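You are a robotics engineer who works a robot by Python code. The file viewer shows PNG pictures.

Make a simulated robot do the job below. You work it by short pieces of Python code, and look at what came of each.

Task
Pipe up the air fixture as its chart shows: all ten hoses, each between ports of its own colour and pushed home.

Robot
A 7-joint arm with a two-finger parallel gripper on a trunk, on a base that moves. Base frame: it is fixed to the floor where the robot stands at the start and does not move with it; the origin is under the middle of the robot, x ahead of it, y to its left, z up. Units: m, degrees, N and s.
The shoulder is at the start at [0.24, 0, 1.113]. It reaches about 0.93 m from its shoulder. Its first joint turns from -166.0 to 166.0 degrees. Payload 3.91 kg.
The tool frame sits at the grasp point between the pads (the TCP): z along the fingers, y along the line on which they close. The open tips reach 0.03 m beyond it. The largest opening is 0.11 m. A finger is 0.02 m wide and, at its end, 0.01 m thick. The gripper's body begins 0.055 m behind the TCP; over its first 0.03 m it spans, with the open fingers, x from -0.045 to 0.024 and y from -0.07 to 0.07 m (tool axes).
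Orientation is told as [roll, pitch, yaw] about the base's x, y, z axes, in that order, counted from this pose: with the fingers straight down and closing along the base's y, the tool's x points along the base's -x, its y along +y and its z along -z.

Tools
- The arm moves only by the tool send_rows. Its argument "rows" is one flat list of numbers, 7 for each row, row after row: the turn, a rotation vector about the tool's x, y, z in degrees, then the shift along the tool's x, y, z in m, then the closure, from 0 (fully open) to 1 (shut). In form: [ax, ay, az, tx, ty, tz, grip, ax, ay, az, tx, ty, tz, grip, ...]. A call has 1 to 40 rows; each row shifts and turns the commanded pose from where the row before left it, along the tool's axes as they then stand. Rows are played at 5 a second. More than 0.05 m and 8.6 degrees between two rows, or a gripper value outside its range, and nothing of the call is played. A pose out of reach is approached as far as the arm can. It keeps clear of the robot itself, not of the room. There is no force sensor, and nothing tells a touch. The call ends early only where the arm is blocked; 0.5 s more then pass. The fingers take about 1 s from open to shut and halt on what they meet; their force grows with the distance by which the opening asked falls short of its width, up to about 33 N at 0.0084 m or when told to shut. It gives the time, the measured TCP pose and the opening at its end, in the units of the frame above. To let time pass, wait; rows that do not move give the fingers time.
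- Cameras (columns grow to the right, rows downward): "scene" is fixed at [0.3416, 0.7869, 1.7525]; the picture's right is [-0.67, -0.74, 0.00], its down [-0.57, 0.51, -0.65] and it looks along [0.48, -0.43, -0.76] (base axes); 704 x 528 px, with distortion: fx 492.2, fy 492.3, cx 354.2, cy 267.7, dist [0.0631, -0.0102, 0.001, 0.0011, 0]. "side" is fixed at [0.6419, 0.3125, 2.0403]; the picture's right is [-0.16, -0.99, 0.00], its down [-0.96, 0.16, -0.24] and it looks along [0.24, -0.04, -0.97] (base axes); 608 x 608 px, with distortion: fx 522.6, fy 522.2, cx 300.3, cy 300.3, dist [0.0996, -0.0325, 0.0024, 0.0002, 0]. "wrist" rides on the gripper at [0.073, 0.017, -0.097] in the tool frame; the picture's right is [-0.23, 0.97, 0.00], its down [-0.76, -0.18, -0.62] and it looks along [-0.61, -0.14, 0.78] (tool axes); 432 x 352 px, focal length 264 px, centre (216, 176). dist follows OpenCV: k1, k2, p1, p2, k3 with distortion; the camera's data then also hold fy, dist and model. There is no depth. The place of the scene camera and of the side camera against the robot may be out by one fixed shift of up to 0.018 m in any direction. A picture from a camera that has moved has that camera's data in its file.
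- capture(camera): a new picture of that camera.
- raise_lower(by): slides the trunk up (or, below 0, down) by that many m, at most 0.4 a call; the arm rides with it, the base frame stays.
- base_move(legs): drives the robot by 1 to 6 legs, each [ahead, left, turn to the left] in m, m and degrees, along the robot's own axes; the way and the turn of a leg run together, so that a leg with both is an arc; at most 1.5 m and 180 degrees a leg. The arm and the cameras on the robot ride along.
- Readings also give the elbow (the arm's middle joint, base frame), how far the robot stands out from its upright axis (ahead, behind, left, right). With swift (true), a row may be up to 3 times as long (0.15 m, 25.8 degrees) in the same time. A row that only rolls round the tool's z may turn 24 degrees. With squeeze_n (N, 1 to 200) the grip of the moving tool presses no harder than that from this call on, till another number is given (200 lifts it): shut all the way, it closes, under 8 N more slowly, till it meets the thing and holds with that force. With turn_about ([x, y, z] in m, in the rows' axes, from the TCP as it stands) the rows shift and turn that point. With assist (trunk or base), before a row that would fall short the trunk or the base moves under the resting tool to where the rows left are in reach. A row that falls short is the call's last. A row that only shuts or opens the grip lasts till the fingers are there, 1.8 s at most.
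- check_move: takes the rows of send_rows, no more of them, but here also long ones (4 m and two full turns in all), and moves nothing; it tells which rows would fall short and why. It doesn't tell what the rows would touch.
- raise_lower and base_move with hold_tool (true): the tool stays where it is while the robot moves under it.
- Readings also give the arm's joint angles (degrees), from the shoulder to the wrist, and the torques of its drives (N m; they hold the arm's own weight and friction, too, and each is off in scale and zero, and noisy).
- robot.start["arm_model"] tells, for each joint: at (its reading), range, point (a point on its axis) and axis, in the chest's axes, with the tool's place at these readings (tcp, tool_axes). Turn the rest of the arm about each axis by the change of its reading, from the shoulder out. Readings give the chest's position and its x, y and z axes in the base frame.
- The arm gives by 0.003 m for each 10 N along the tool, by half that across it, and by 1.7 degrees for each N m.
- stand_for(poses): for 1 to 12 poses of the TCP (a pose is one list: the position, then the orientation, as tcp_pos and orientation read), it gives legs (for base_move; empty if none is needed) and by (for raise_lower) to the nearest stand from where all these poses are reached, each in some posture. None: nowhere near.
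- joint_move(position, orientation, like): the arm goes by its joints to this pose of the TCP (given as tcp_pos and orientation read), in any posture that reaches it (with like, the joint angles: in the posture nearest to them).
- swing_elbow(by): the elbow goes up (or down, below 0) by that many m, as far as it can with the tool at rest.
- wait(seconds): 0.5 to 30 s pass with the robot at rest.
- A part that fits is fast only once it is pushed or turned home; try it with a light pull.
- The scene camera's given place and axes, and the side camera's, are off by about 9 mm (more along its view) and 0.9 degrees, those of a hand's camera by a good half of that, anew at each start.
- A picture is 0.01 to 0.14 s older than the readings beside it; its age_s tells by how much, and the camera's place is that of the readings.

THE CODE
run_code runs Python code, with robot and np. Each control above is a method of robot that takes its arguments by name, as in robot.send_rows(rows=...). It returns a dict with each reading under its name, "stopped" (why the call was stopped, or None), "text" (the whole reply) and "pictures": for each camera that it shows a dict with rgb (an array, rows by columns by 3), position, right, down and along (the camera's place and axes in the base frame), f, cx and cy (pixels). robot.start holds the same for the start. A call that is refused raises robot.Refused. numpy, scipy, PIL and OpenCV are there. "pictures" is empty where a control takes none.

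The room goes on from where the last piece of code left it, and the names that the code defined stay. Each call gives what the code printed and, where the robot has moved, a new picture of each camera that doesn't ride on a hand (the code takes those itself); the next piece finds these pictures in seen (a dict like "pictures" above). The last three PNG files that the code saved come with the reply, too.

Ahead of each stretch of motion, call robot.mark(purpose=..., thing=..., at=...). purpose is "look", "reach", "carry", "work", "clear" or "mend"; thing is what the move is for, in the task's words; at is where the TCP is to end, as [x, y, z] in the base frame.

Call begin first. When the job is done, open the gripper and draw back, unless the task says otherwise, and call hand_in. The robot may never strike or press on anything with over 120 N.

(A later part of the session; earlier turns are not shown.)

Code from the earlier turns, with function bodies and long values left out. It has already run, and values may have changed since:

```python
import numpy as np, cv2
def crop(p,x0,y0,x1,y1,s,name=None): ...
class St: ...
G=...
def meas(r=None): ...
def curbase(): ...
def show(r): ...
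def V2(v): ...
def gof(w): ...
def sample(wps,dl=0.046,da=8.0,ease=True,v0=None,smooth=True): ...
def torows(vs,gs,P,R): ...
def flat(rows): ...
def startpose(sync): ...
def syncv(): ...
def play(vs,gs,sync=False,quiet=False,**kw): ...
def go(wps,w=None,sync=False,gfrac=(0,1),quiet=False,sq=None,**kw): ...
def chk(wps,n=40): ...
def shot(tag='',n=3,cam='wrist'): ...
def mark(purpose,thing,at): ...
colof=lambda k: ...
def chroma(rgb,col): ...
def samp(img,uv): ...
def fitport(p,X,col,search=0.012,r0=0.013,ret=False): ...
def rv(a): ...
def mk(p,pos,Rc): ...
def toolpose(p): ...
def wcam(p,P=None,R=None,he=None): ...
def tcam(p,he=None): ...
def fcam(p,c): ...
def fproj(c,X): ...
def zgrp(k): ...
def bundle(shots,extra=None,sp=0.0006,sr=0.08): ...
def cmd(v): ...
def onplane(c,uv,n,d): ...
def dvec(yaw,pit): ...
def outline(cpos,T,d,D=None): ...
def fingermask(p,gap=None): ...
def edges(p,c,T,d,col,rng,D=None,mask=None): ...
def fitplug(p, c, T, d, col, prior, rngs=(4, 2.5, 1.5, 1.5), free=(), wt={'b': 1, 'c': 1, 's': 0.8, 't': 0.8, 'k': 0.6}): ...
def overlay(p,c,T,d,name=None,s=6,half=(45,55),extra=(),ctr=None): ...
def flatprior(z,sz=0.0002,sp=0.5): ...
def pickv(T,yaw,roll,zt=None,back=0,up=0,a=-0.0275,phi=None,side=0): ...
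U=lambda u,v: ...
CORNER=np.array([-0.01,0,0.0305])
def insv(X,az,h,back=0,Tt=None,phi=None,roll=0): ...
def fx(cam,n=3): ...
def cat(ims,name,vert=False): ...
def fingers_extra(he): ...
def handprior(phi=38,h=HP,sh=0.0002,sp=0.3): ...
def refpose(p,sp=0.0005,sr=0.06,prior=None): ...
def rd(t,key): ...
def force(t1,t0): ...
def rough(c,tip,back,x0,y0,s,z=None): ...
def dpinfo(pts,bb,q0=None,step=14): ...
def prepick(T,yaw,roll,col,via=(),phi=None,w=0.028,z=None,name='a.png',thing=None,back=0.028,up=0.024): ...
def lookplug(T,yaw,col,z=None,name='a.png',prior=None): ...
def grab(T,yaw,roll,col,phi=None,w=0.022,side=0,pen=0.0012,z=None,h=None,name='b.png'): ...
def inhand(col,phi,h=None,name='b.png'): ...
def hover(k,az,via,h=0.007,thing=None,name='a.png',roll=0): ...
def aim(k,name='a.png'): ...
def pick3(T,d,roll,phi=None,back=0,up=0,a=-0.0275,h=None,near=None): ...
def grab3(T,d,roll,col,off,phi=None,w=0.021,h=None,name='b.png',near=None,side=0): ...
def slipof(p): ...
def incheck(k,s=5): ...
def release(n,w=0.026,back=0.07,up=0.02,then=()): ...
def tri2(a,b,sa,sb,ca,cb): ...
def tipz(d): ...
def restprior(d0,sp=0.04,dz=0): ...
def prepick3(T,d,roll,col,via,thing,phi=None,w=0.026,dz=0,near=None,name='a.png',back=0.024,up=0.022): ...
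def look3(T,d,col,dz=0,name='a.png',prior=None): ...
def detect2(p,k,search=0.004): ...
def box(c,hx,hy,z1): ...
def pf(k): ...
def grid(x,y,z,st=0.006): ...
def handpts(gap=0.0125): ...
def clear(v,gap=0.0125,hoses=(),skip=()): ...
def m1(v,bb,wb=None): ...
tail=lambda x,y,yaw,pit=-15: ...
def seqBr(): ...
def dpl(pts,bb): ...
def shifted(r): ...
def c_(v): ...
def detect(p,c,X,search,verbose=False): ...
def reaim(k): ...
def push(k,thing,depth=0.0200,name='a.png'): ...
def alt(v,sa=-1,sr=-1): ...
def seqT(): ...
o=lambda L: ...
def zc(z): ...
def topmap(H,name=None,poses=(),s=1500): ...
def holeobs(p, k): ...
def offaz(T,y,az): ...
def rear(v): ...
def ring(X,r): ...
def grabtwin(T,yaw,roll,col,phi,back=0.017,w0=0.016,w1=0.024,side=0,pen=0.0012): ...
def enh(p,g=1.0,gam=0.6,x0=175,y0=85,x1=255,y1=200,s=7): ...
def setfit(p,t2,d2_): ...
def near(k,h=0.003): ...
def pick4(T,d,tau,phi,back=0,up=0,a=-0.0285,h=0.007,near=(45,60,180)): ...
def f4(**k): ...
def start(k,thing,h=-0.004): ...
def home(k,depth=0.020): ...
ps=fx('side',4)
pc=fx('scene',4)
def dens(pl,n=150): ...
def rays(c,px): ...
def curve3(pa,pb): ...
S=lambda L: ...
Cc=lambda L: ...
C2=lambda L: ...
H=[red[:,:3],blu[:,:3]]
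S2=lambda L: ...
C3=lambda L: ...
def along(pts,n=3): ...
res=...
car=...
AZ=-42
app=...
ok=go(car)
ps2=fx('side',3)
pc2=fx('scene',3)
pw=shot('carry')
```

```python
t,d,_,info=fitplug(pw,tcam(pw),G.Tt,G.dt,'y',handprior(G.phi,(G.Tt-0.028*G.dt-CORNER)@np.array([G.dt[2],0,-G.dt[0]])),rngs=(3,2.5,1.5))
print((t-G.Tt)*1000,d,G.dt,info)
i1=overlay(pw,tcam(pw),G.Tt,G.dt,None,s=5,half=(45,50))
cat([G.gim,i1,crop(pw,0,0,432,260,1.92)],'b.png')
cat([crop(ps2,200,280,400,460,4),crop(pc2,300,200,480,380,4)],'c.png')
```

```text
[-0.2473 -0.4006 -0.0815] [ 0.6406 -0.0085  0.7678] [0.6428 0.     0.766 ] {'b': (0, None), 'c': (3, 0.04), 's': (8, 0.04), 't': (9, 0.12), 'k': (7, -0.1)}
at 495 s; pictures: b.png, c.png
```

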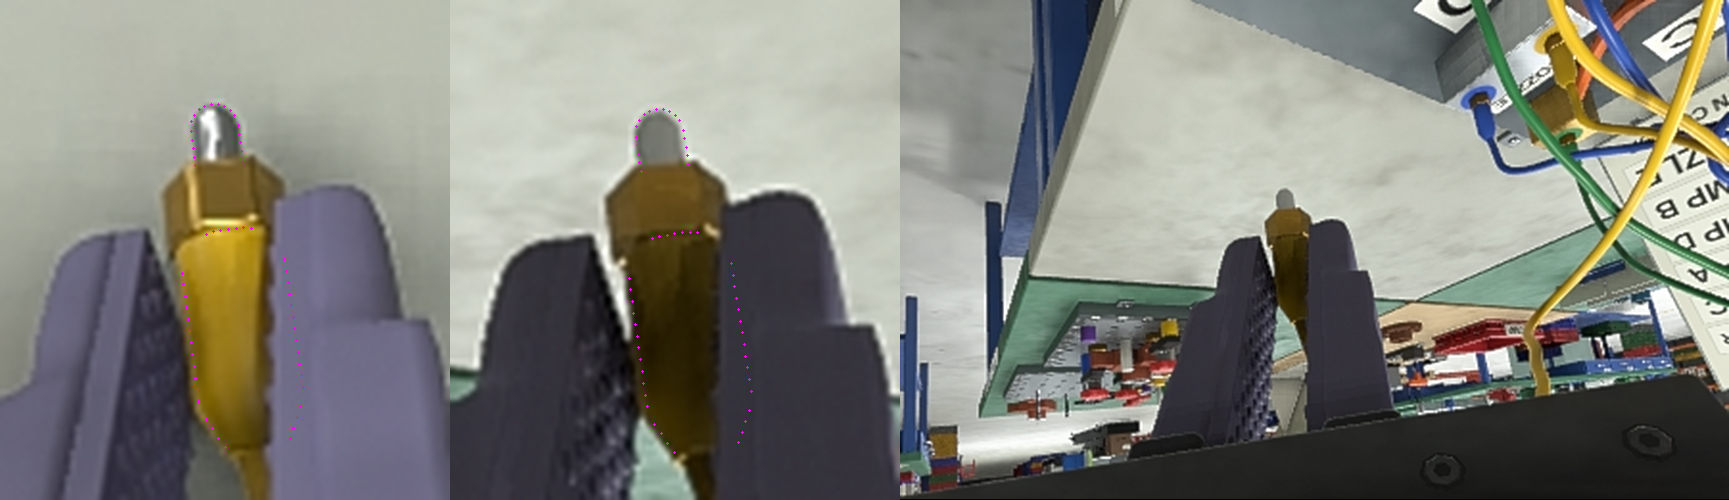

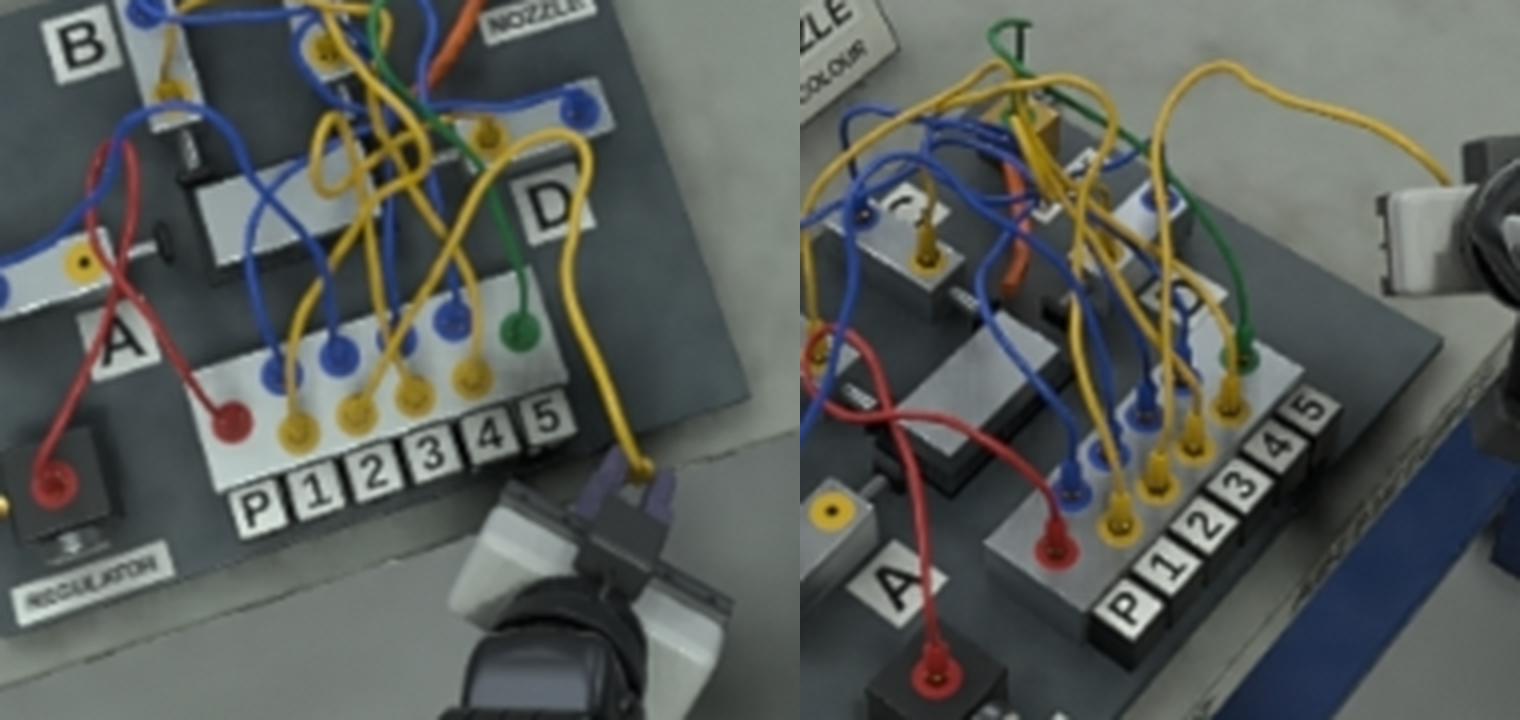

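```python
G.Tt=G.Tt+np.array([0,-0.0003,0])
shifted(robot.base_move(legs=[[0.035,0.32,0]]))
print(G.v)
app=[cmd(insv(G.X['Ay'],AZ,0.10,0.10)),cmd(insv(G.X['Ay'],AZ,0.045,0.06)),cmd(insv(G.X['Ay'],AZ,0.022,0.025)),cmd(insv(G.X['Ay'],AZ,0.010))]
print(chk(app+[cmd(insv(G.X['Ay'],AZ,-0.021))])[0])
ps2=fx('side',3); pc2=fx('scene',3); pw=shot('carry2')
cat([crop(ps2,150,280,350,460,4),crop(pc2,260,200,440,380,4)],'c.png'); crop(pw,0,0,432,280,2.5,'b.png')
```

```text
t 498.6 tcp [0.7088, 0.5254, 1.03] ori [-0.3, -40.0, -37.4] gap 0.0119 q [-97.5, 53.4, 54.9, 112.1, -89.0, -99.9, 34.5] stop None
[0.1079, 0.2232, 1.2] [0.2485, 0.2226, 1.1652] [-0.68, 0.003]
[  0.7068   0.5254   1.029  -37.8667  49.9991  -0.3575]
every row is in reach
at 499 s; pictures: scene, side, c.png, b.png
```

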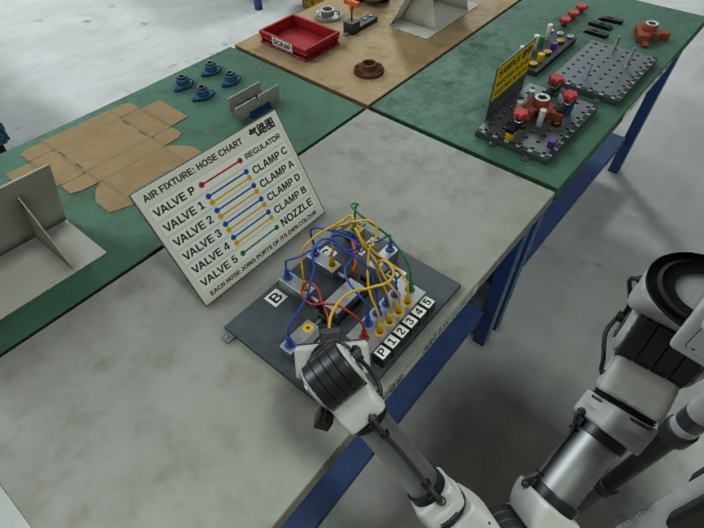

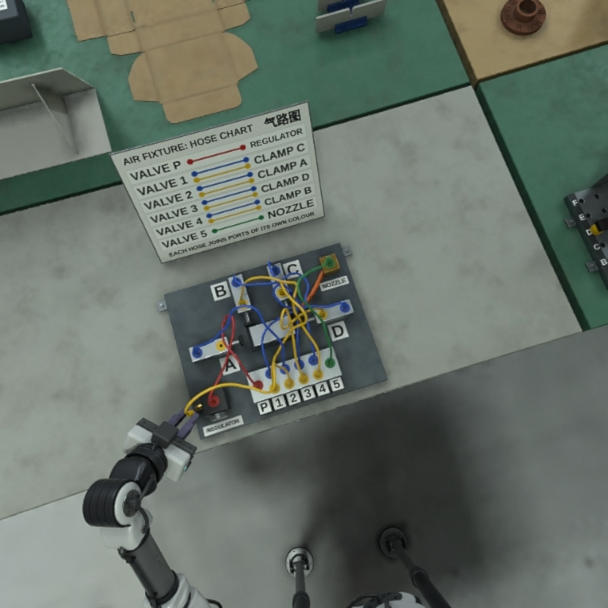

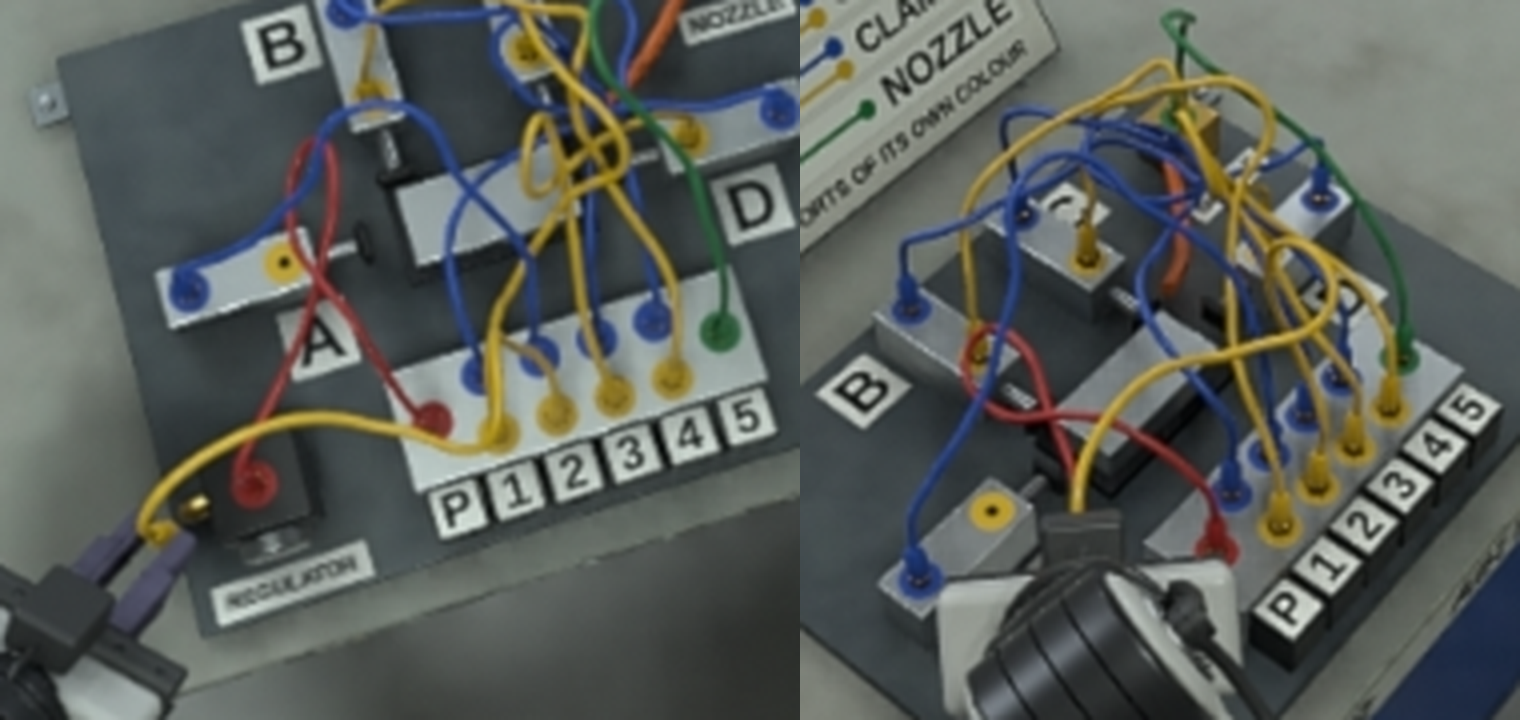

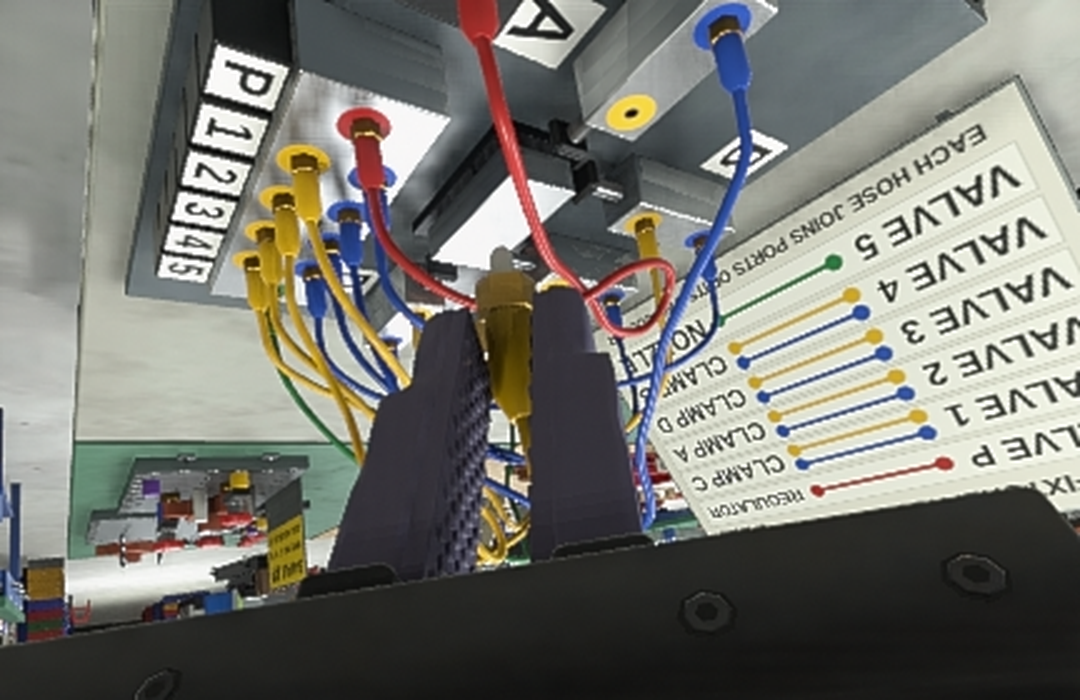

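```python
detect(pw,wcam(pw),G.X,0.005,verbose=False); P,R=refpose(pw); print(list(pw['obs']),((P-toolpose(pw)[0])*1000).round(1))
if np.linalg.norm(P-toolpose(pw)[0])<0.005:
    mark('carry','yellow plug to clamp A',insv(G.X['Ay'],AZ,-0.01))
    if go(app): p=aim('Ay')
```

```text
[] [0. 0. 0.]
t 500.4 tcp [0.8596, 0.4767, 0.9055] ori [0.2, -40.1, -42.1] gap 0.0119 q [-79.4, 49.9, 63.0, 93.5, -76.3, -84.1, 43.7] stop None
   rows 6 err mm [2.1 2.3 1.3] deg [ 0.05 -0.18  0.03]
seen {'Ay': (72, np.float64(11.83))} pose corr [0.7 0.3 0.2] pose-cmd [2.5 1.9 2.5]
tip-port mm [ 0.6   1.99 11.5 ] slip [-0.22 -0.02 -0.19] {'b': (0, None), 'c': (2, 0.03), 's': (2, 0.47), 't': (9, 0.15), 'k': (4, 0.03)}
at 501 s; pictures: scene, side, a.png
```

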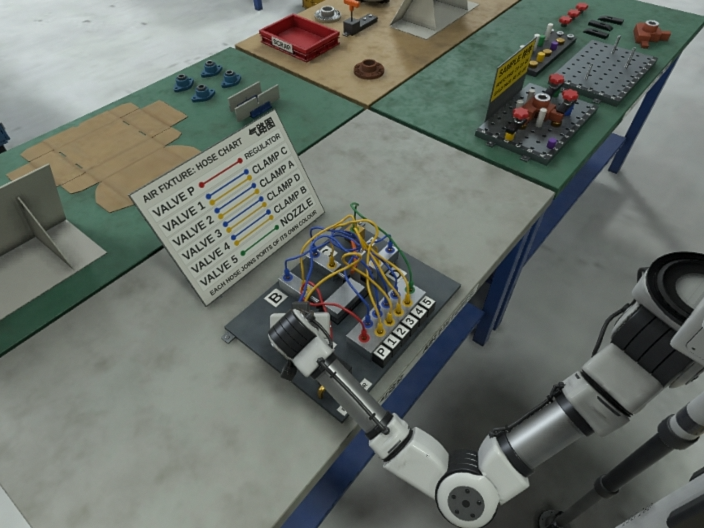

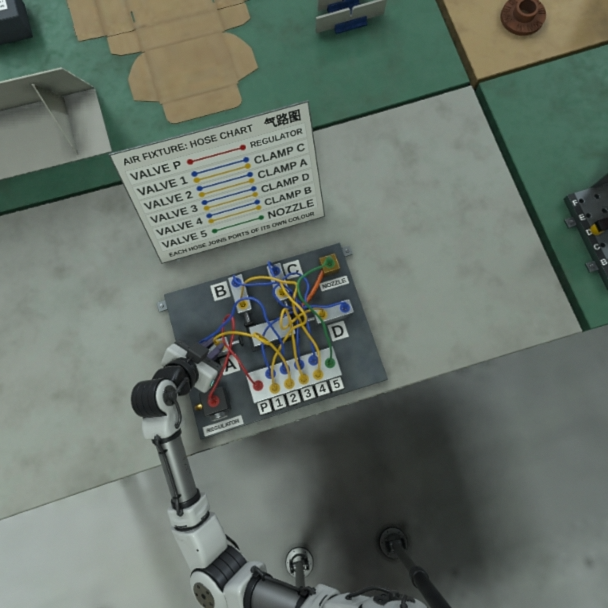

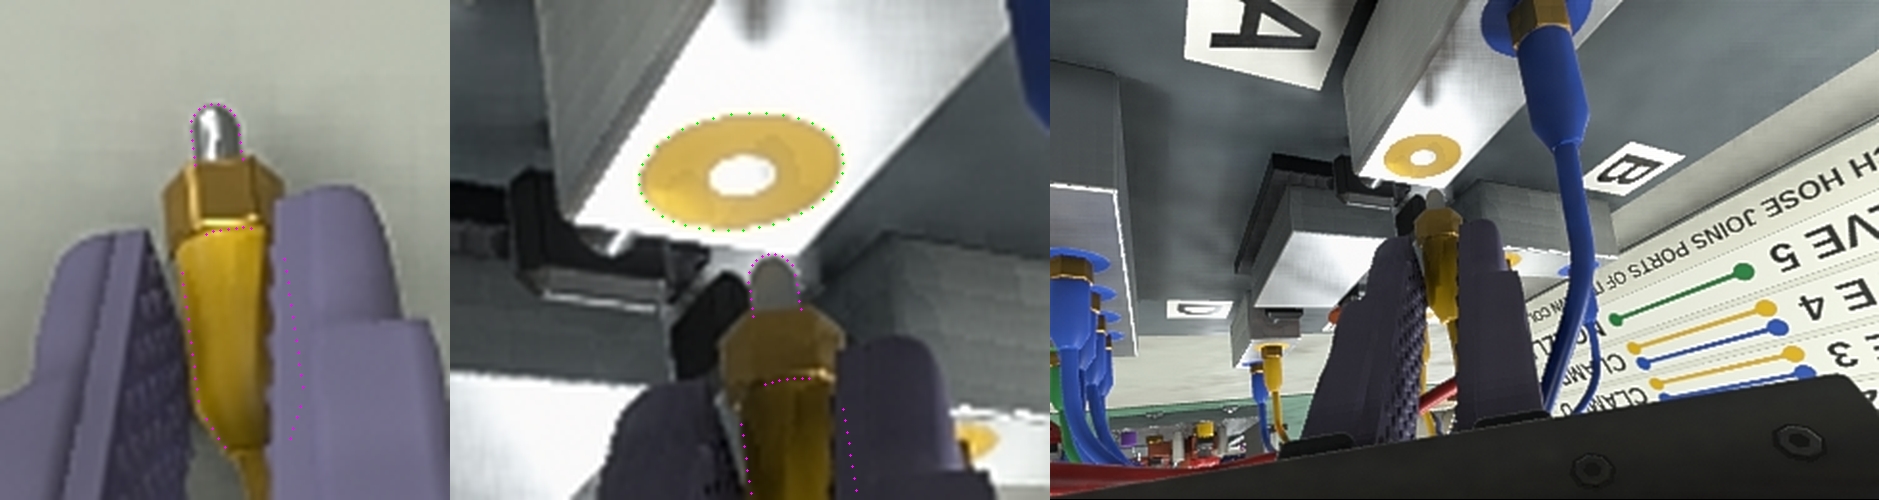

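```python
assert 'pose' in G.shots[-1]
if start('Ay','yellow plug into clamp A'):
    ok=home('Ay'); print(ok)
```

```text
seen 1 tip-port mm [ 0.44 -1.2  -2.08] slip mm -0.2 F [1.1 1.5 3.8] gap 0.0118
  hand at -2.28
  seen 0 tip-port mm [ -0.17  -0.91 -11.87] slip mm 0.9 F [ 3.7  1.2 20.5] gap 0.0118
  hand at -10.97
  seen 1 tip-port mm [  1.03  -1.03 -10.89] slip mm 0.8 F [-0.7  1.  -7.9] gap 0.0117
t 503.9 tcp [0.8603, 0.4731, 0.8851] ori [-0.1, -39.6, -41.9] gap 0.0117 q [-79.4, 47.9, 63.8, 92.9, -74.4, -83.4, 44.9] stop None
  hand at -10.09
True
at 504 s; pictures: scene, side, a.png, b.png
```

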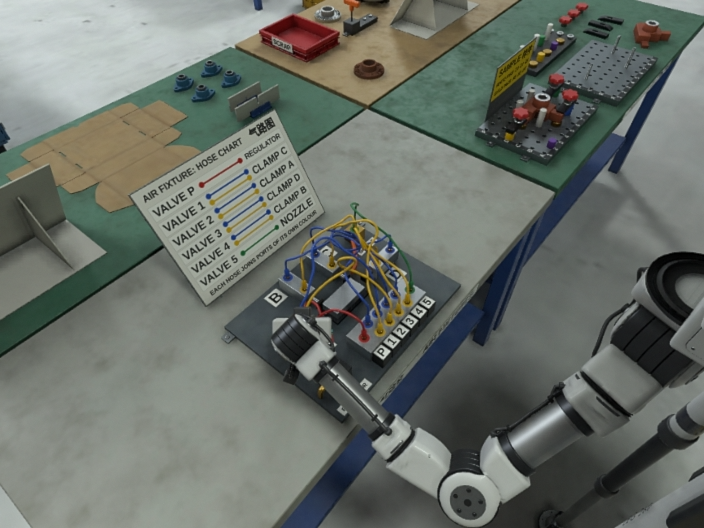

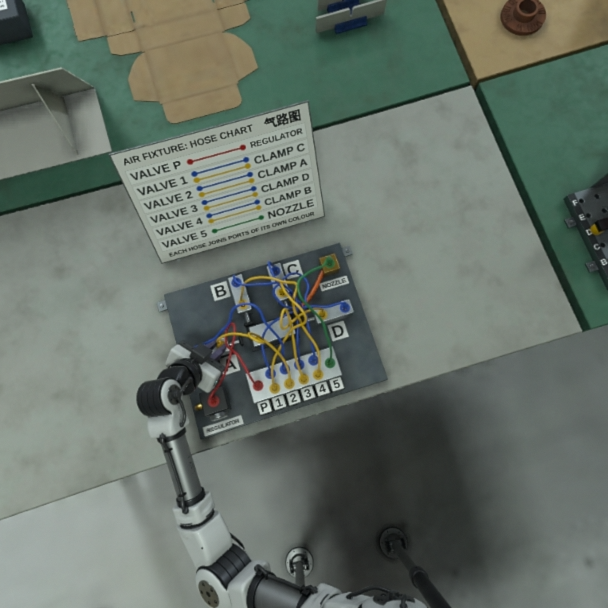

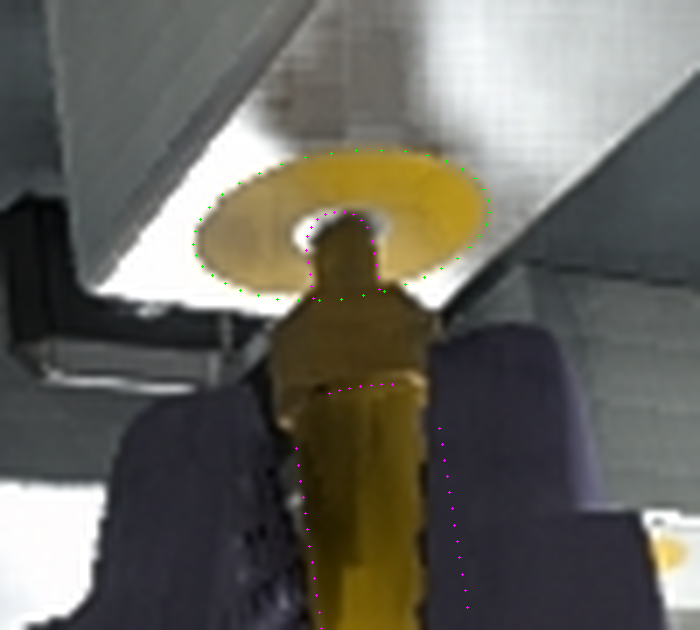

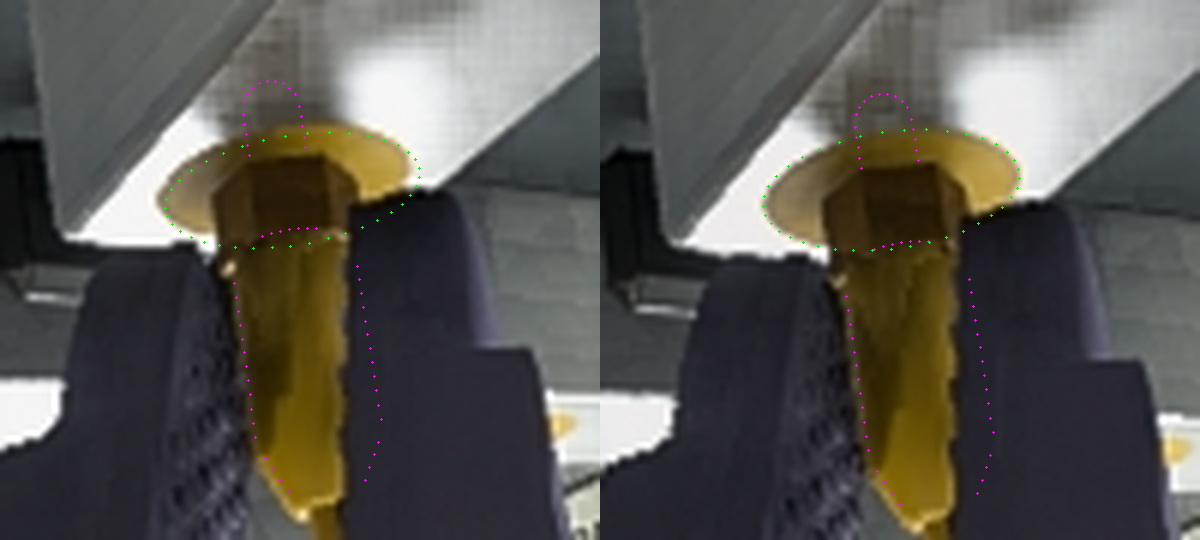

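```python
vn=G.v0+[0,0,-0.0105,0,0,0]; z=V2(vn)[1][:,2]
mid=vn.copy(); mid[:3]+=-0.03*z+[0,0,0.002]
m2=vn.copy(); m2[:3]+=-0.09*z+[0,0,0.005]
end=np.array([0.735,0.565,1.05,-42,50,0.])
a=list(sample([mid,m2],v0=vn,dl=0.035)); b=list(sample([end],v0=m2,dl=0.04))
for v in [vn]+a+b: print(v.round(3),clear(v,0.02,hoses=H))
print(clear(end,0.11,hoses=H)); print(chk([mid,m2,end])[0])
g=gof(0.020); gs=[1,g]+[g]*len(a)+list(np.linspace(g,0,len(b)+1)[1:])
mark('clear','yellow plug in clamp A',end[:3])
play([vn,vn]+a+b+[end],gs+[0])
ps3=fx('side',5); pc3=fx('scene',5); pw=shot('final',n=3)
cat([crop(ps3,175,240,375,420,4.5),crop(pc3,255,195,445,395,4.05)],'c.png'); crop(pw,0,0,432,280,3.5,'b.png')
```

```text
[  0.857   0.472   0.882 -42.     50.      0.   ] {'fing': '-0 Ay h0:25 h1:8', 'body': '23 Ab h0:4 h1:12', 'cam': '41 box2 h0:55 h1:89', 'wrist': '53 R h0:47 h1:72'}
[  0.849   0.479   0.896 -42.     50.      0.   ] {'fing': '2 Ay h0:22 h1:5', 'body': '29 R h0:6 h1:26', 'cam': '57 box2 h0:61 h1:100', 'wrist': '68 R h0:64 h1:84'}
[  0.835   0.492   0.921 -42.     50.      0.   ] {'fing': '15 Ab h0:22 h1:10', 'body': '45 R h0:16 h1:53', 'cam': '78 R h0:78 h1:124', 'wrist': '97 R h0:94 h1:109'}
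[  0.82    0.505   0.945 -42.     50.      0.   ] {'fing': '39 Ab h0:27 h1:17', 'body': '66 R h0:36 h1:74', 'cam': '105 R h0:101 h1:150', 'wrist': '127 R h0:125 h1:137'}
[  0.814   0.511   0.956 -42.     50.      0.   ] {'fing': '51 Ab h0:30 h1:29', 'body': '77 R h0:49 h1:84', 'cam': '117 R h0:112 h1:162', 'wrist': '141 R h0:139 h1:150'}
[  0.803   0.519   0.969 -42.     50.      0.   ] {'fing': '57 R h0:31 h1:46', 'body': '92 R h0:65 h1:100', 'cam': '134 R h0:126 h1:180', 'wrist': '158 R h0:157 h1:167'}
[  0.783   0.532   0.993 -42.     50.      0.   ] {'fing': '70 R h0:42 h1:78', 'body': '120 R h0:96 h1:130', 'cam': '164 R h0:155 h1:212', 'wrist': '189 R h0:190 h1:199'}
[  0.764   0.545   1.016 -42.     50.      0.   ] {'fing': '92 R h0:65 h1:111', 'body': '150 R h0:129 h1:162', 'cam': '195 R h0:185 h1:244', 'wrist': '222 R h0:223 h1:232'}
[  0.744   0.559   1.039 -42.     50.      0.   ] {'fing': '119 R h0:95 h1:138', 'body': '182 R h0:162 h1:193', 'cam': '227 R h0:216 h1:271', 'wrist': '254 R h0:256 h1:265'}
[  0.735   0.565   1.05  -42.     50.      0.   ] {'fing': '132 R h0:109 h1:150', 'body': '196 R h0:176 h1:206', 'cam': '242 R h0:230 h1:284', 'wrist': '269 R h0:271 h1:280'}
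{'fing': '131 R h0:107 h1:161', 'body': '196 R h0:176 h1:207', 'cam': '242 R h0:230 h1:284', 'wrist': '269 R h0:271 h1:280'}
every row is in reach
t 507.1 tcp [0.7367, 0.5646, 1.0518] ori [-0.1, -40.0, -42.0] gap 0.11 q [-91.4, 60.1, 51.9, 99.3, -92.5, -100.7, 42.4] stop None
   rows 12 err mm [ 1.7 -0.4  1.8] deg [-0.06  0.05 -0.06]
at 507 s; pictures: scene, side, c.png, b.png
```

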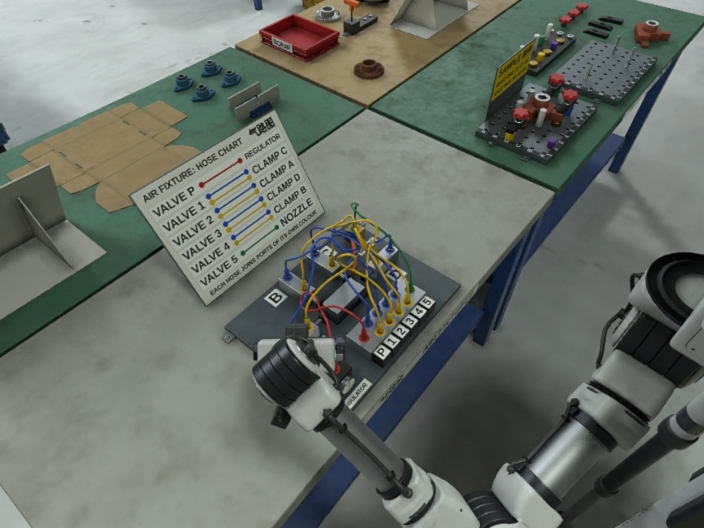

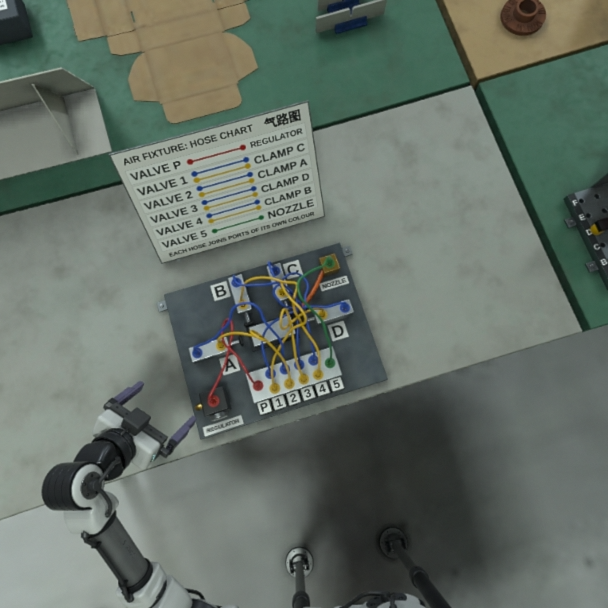

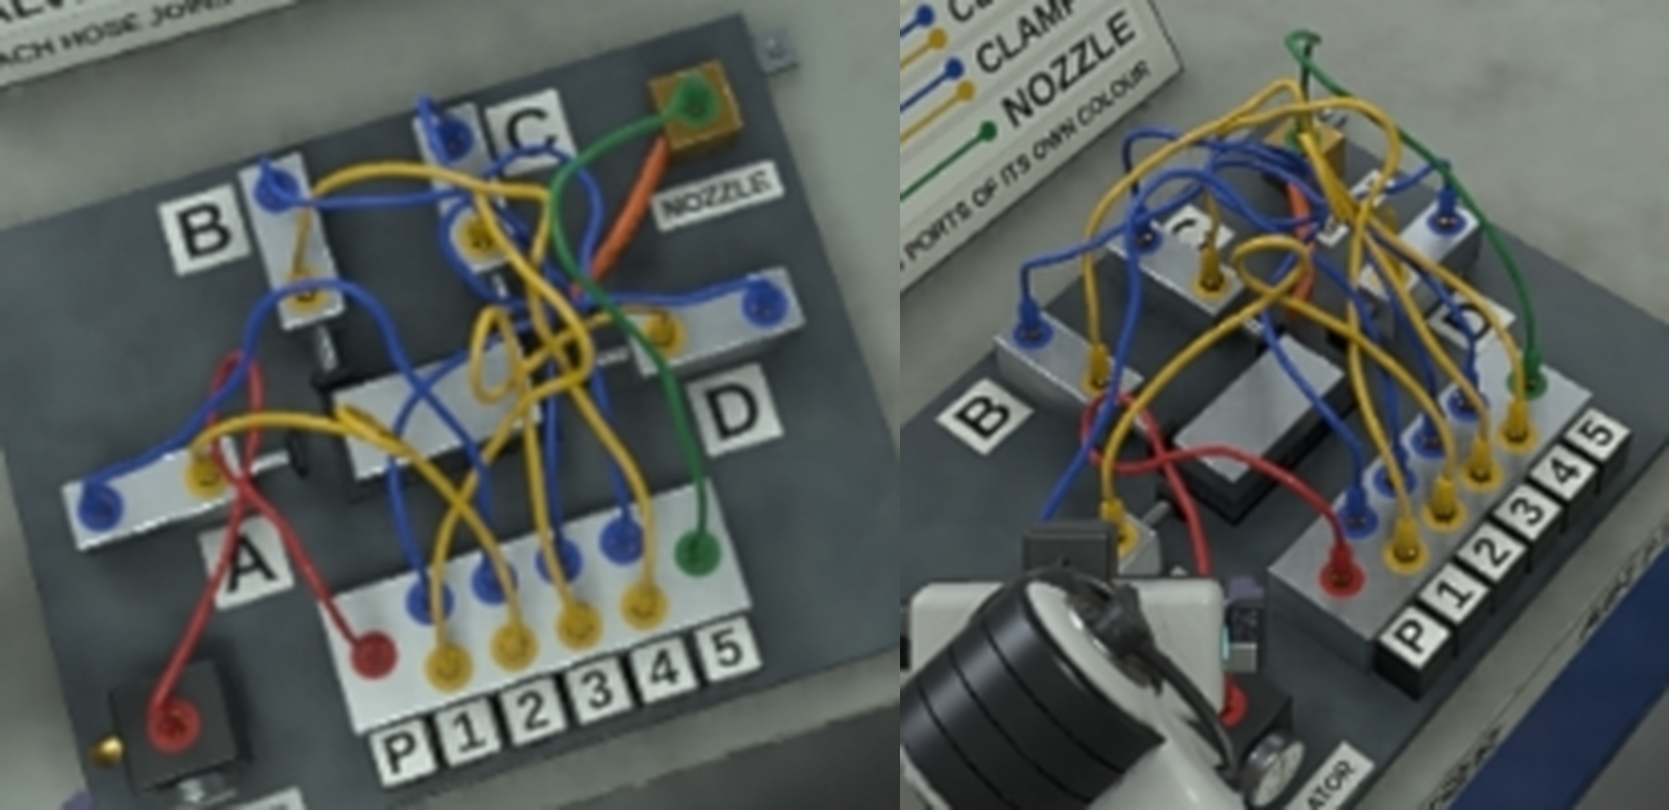

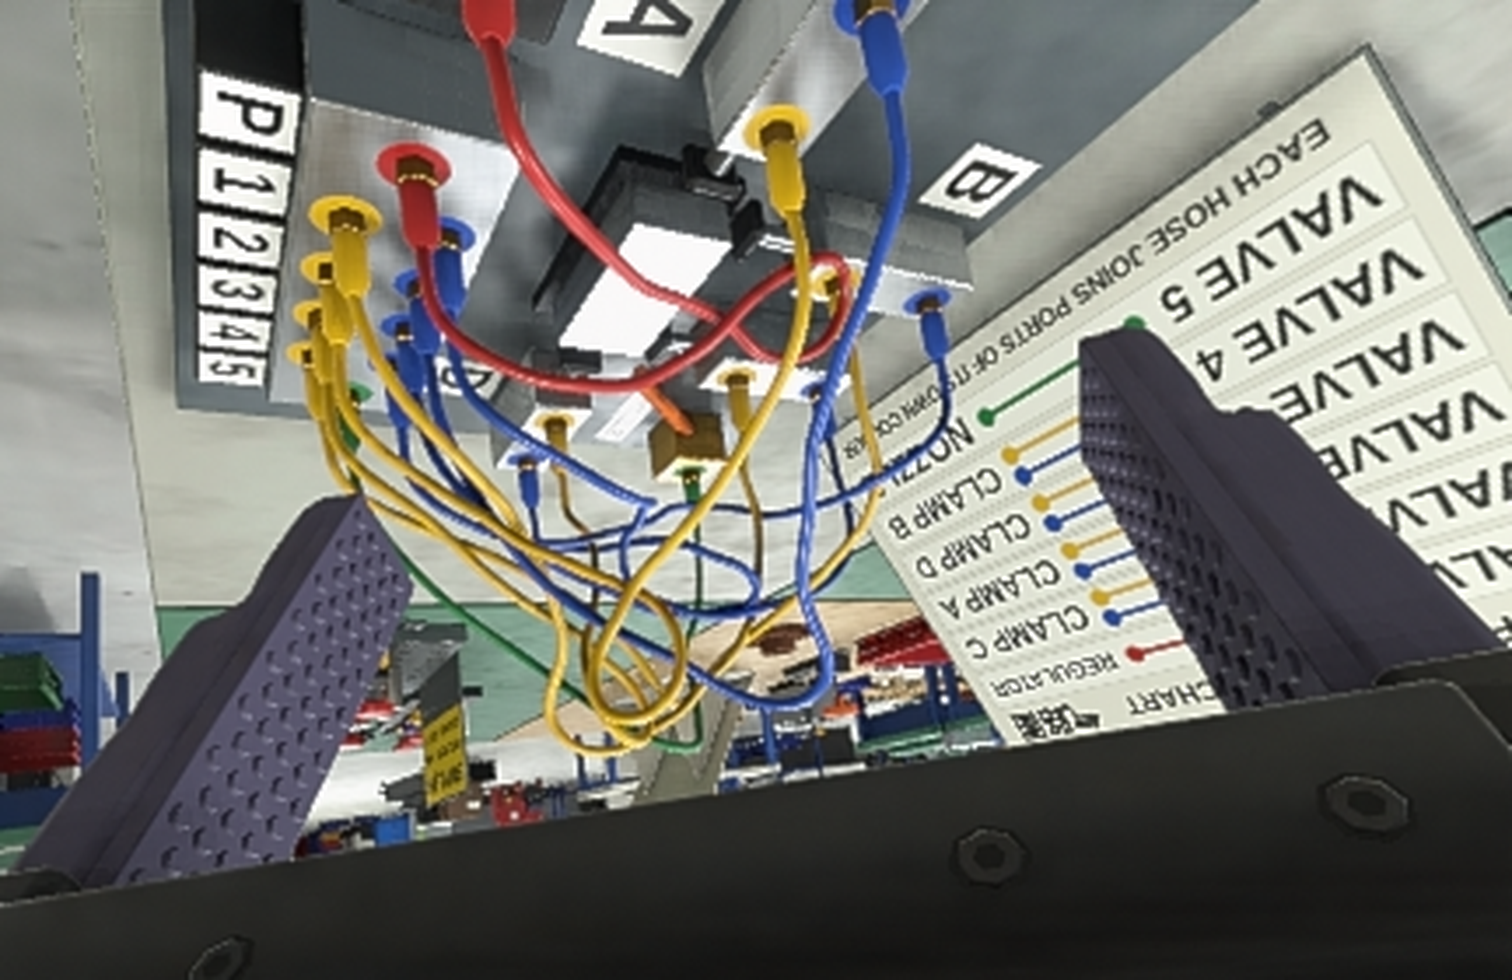

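```python
from PIL import Image,ImageDraw
W=[p for p in G.shots if 'pose' in p][-14:]
print([(i,np.round(toolpose(p)[0],2).tolist()) for i,p in enumerate(W)])
def tile(p,k,size=230):
    c=wcam(p); X=G.X[k]; u=fproj(c,X+[0,0,0.012])[0]
    rg=fproj(c,ring(X,0.0121)); r=np.ptp(rg[:,0])/2; h=max(12,int(r*2.3))
    x0,y0=int(u[0]-h),int(u[1]-h)
    im=Image.fromarray(np.clip(np.asarray(p['rgb'],float),0,255).astype('uint8')).crop((x0,y0,x0+2*h,y0+2*h)).resize((size,size),Image.BICUBIC).rotate(180)
    ImageDraw.Draw(im).text((3,3),k,fill=(255,0,255)); return im
def sheet(items,name,cols=7,size=230):
    rows=(len(items)+cols-1)//cols; S_=Image.new('RGB',(cols*size,rows*size))
    for i,(p,k) in enumerate(items): S_.paste(tile(p,k,size),((i%cols)*size,(i//cols)*size))
    S_.save(name)
fin=W[-1]
sheet([(fin,k) for k in ['P','1y','2y','3y','4y','5','1b','2b','3b','4b','Ay','Ab','By','Bb','Cy','Cb','Dy','Db','N','R']],'a.png')
sheet([(G.s2y,k) for k in ['P','1y','2y','3y','4y','5','1b','2b','3b','4b','Ab','By','Cy','Cb','Dy','Db','R']],'b.png')
```

```text
[(0, [0.75, 0.25, 0.91]), (1, [0.75, 0.25, 0.89]), (2, [0.75, 0.25, 0.89]), (3, [0.75, 0.25, 0.89]), (4, [0.74, 0.32, 0.9]), (5, [0.74, 0.32, 0.9]), (6, [0.74, 0.32, 0.9]), (7, [0.74, 0.32, 0.89]), (8, [0.74, 0.32, 0.89]), (9, [0.71, 0.53, 1.03]), (10, [0.86, 0.48, 0.91]), (11, [0.86, 0.47, 0.89]), (12, [0.86, 0.47, 0.88]), (13, [0.86, 0.47, 0.89])]
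at 507 s; pictures: a.png, b.png
```

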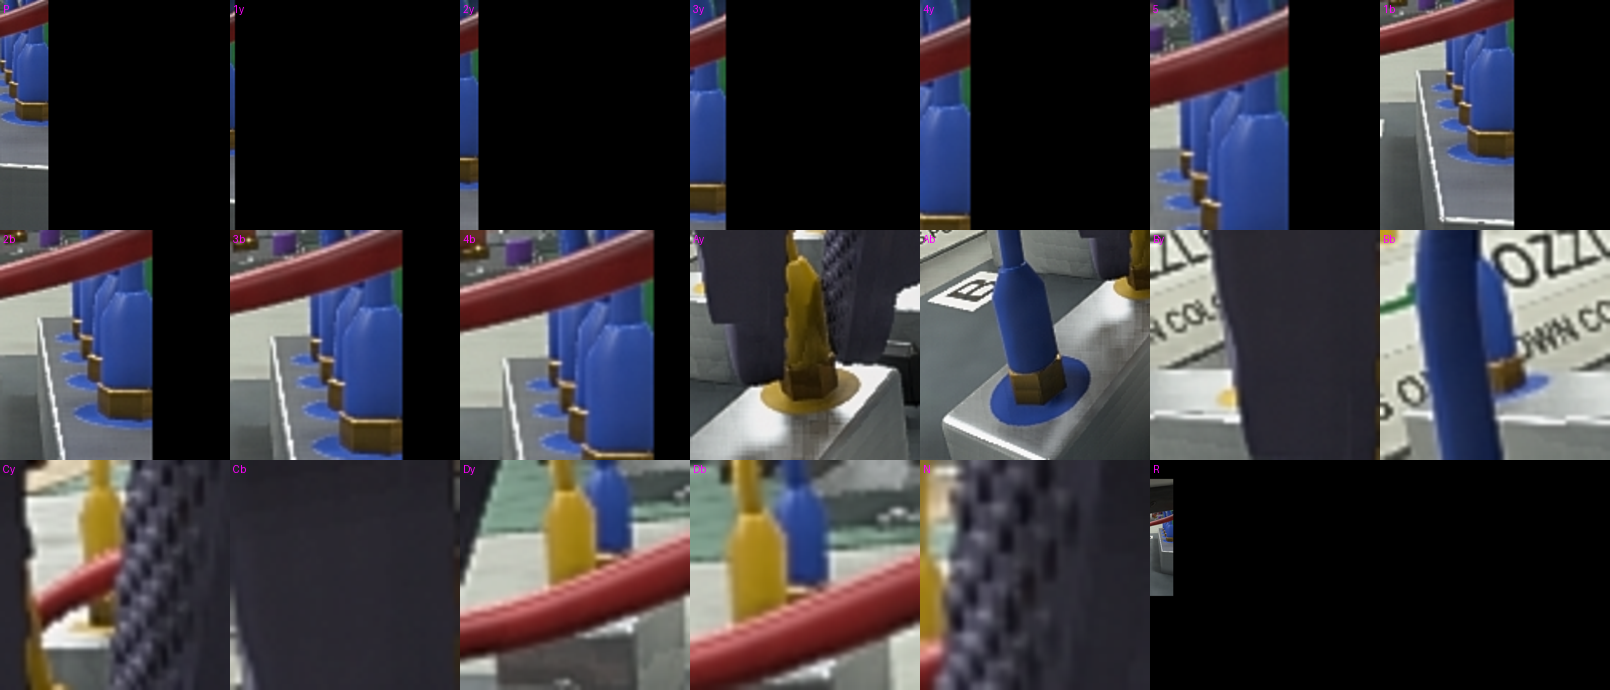

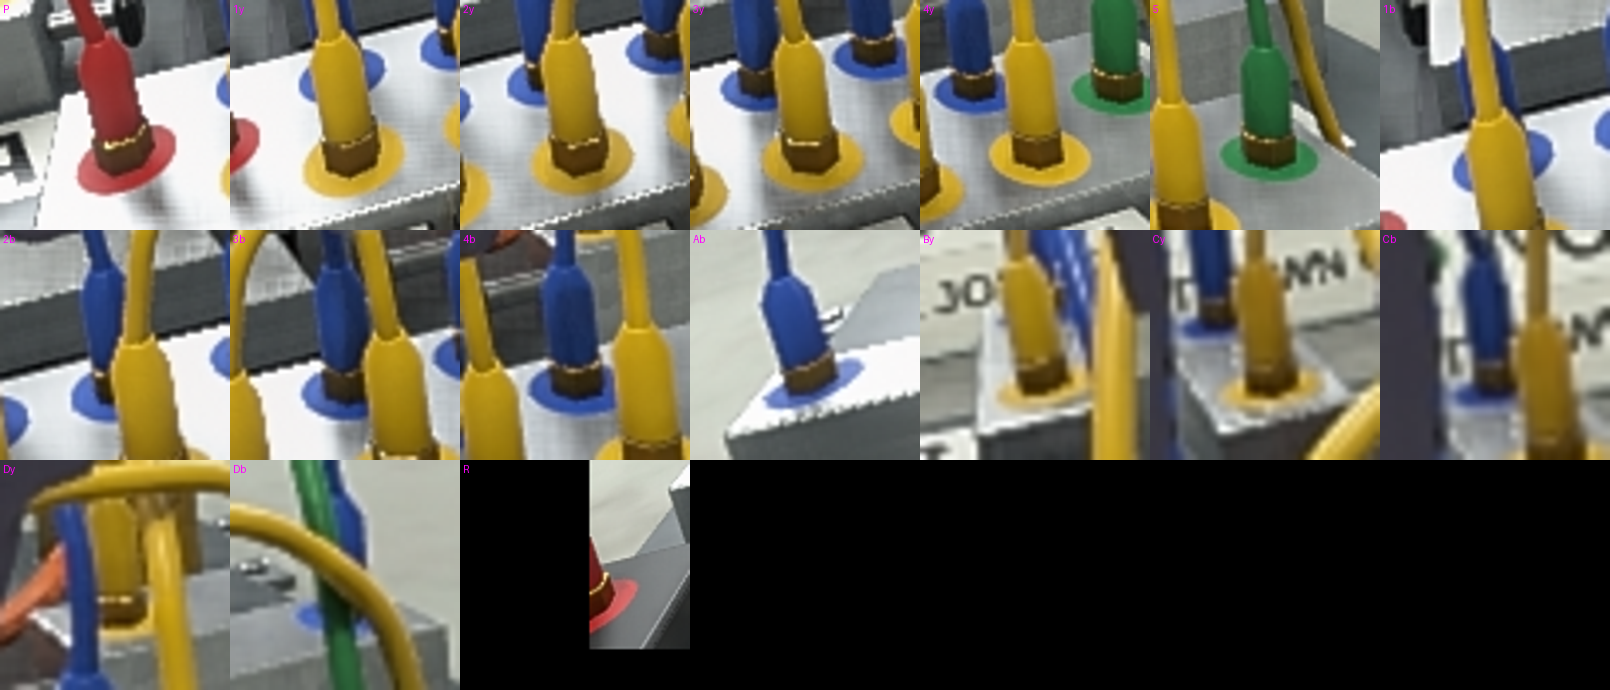

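```python
fin=pw
sheet([(fin,k) for k in ['P','1y','2y','3y','4y','5','1b','2b','3b','4b','Ay','Ab','By','Bb','Cy','Cb','Dy','Db','N','R']],'a.png')
c2=W[9]
ims=[]
for p,k in ((G.s2y,'R'),(c2,'R'),(fin,'R'),(fin,'P'),(fin,'Ay'),(fin,'Ab')):
    X=G.X[k]; ims.append(overlay(p,wcam(p),X+[0,0,-0.0105],np.array([0,0,-1.]),None,s=5,half=(28,36),extra=[(ring(X,0.0121),(0,255,0))],ctr=np.clip(fproj(wcam(p),X+[0,0,0.018])[0],[28,36],[403,315])))
cat(ims,'b.png')
cat([crop(pc,315,345,355,385,12),crop(pc3,315,345,355,385,12),crop(ps,195,382,235,422,12),crop(ps3,195,382,235,422,12)],'c.png')
```

```text
at 507 s; pictures: a.png, b.png, c.png
```

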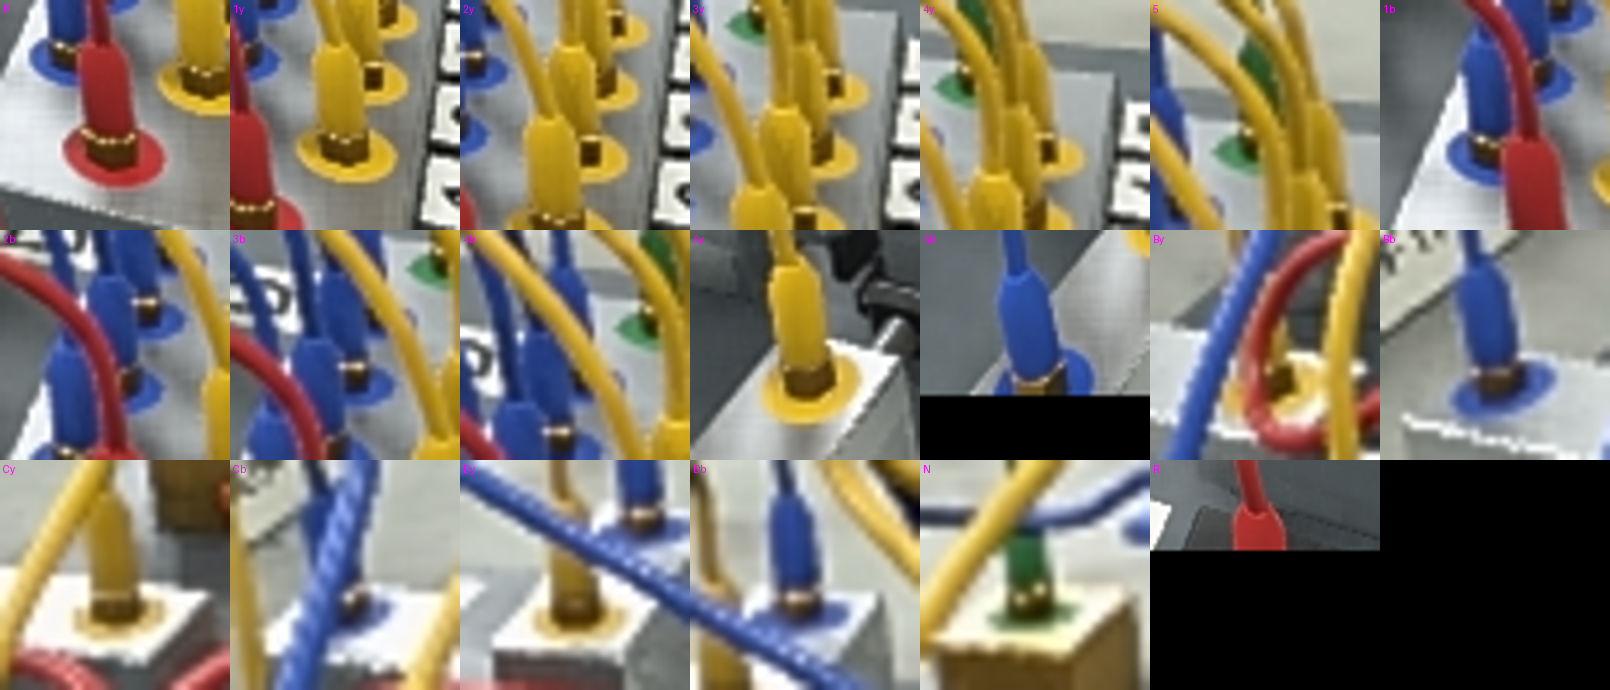

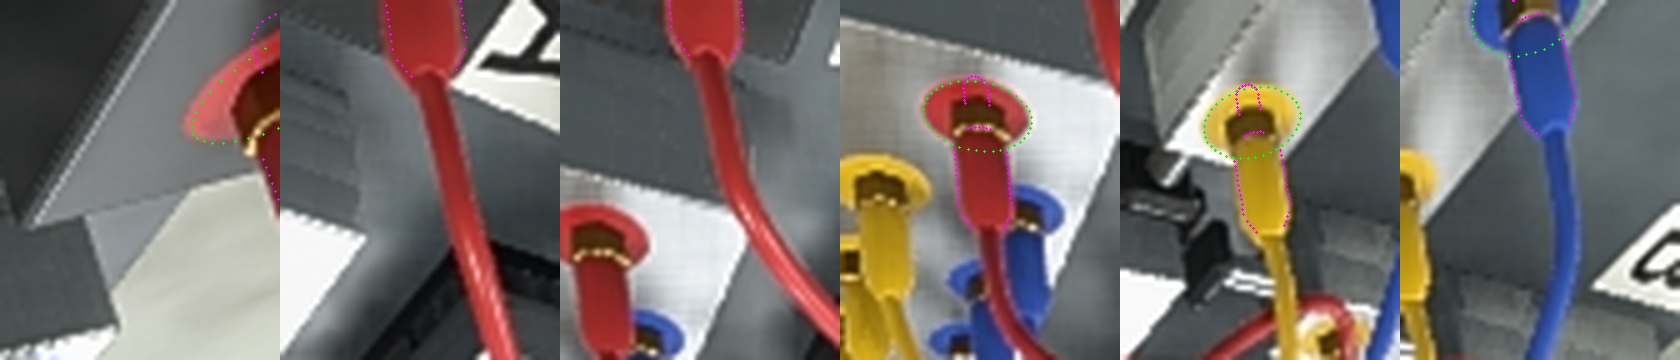

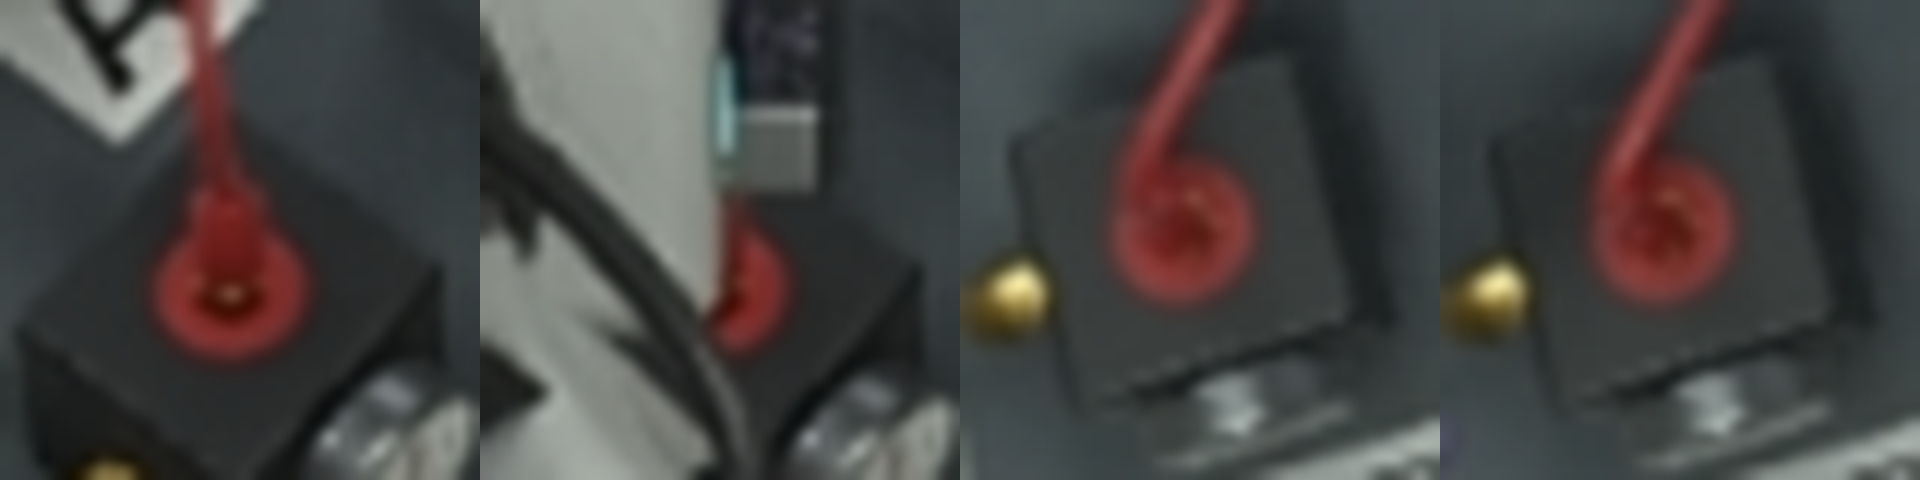

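Request:
hand_in()

```text
Handed in.
```

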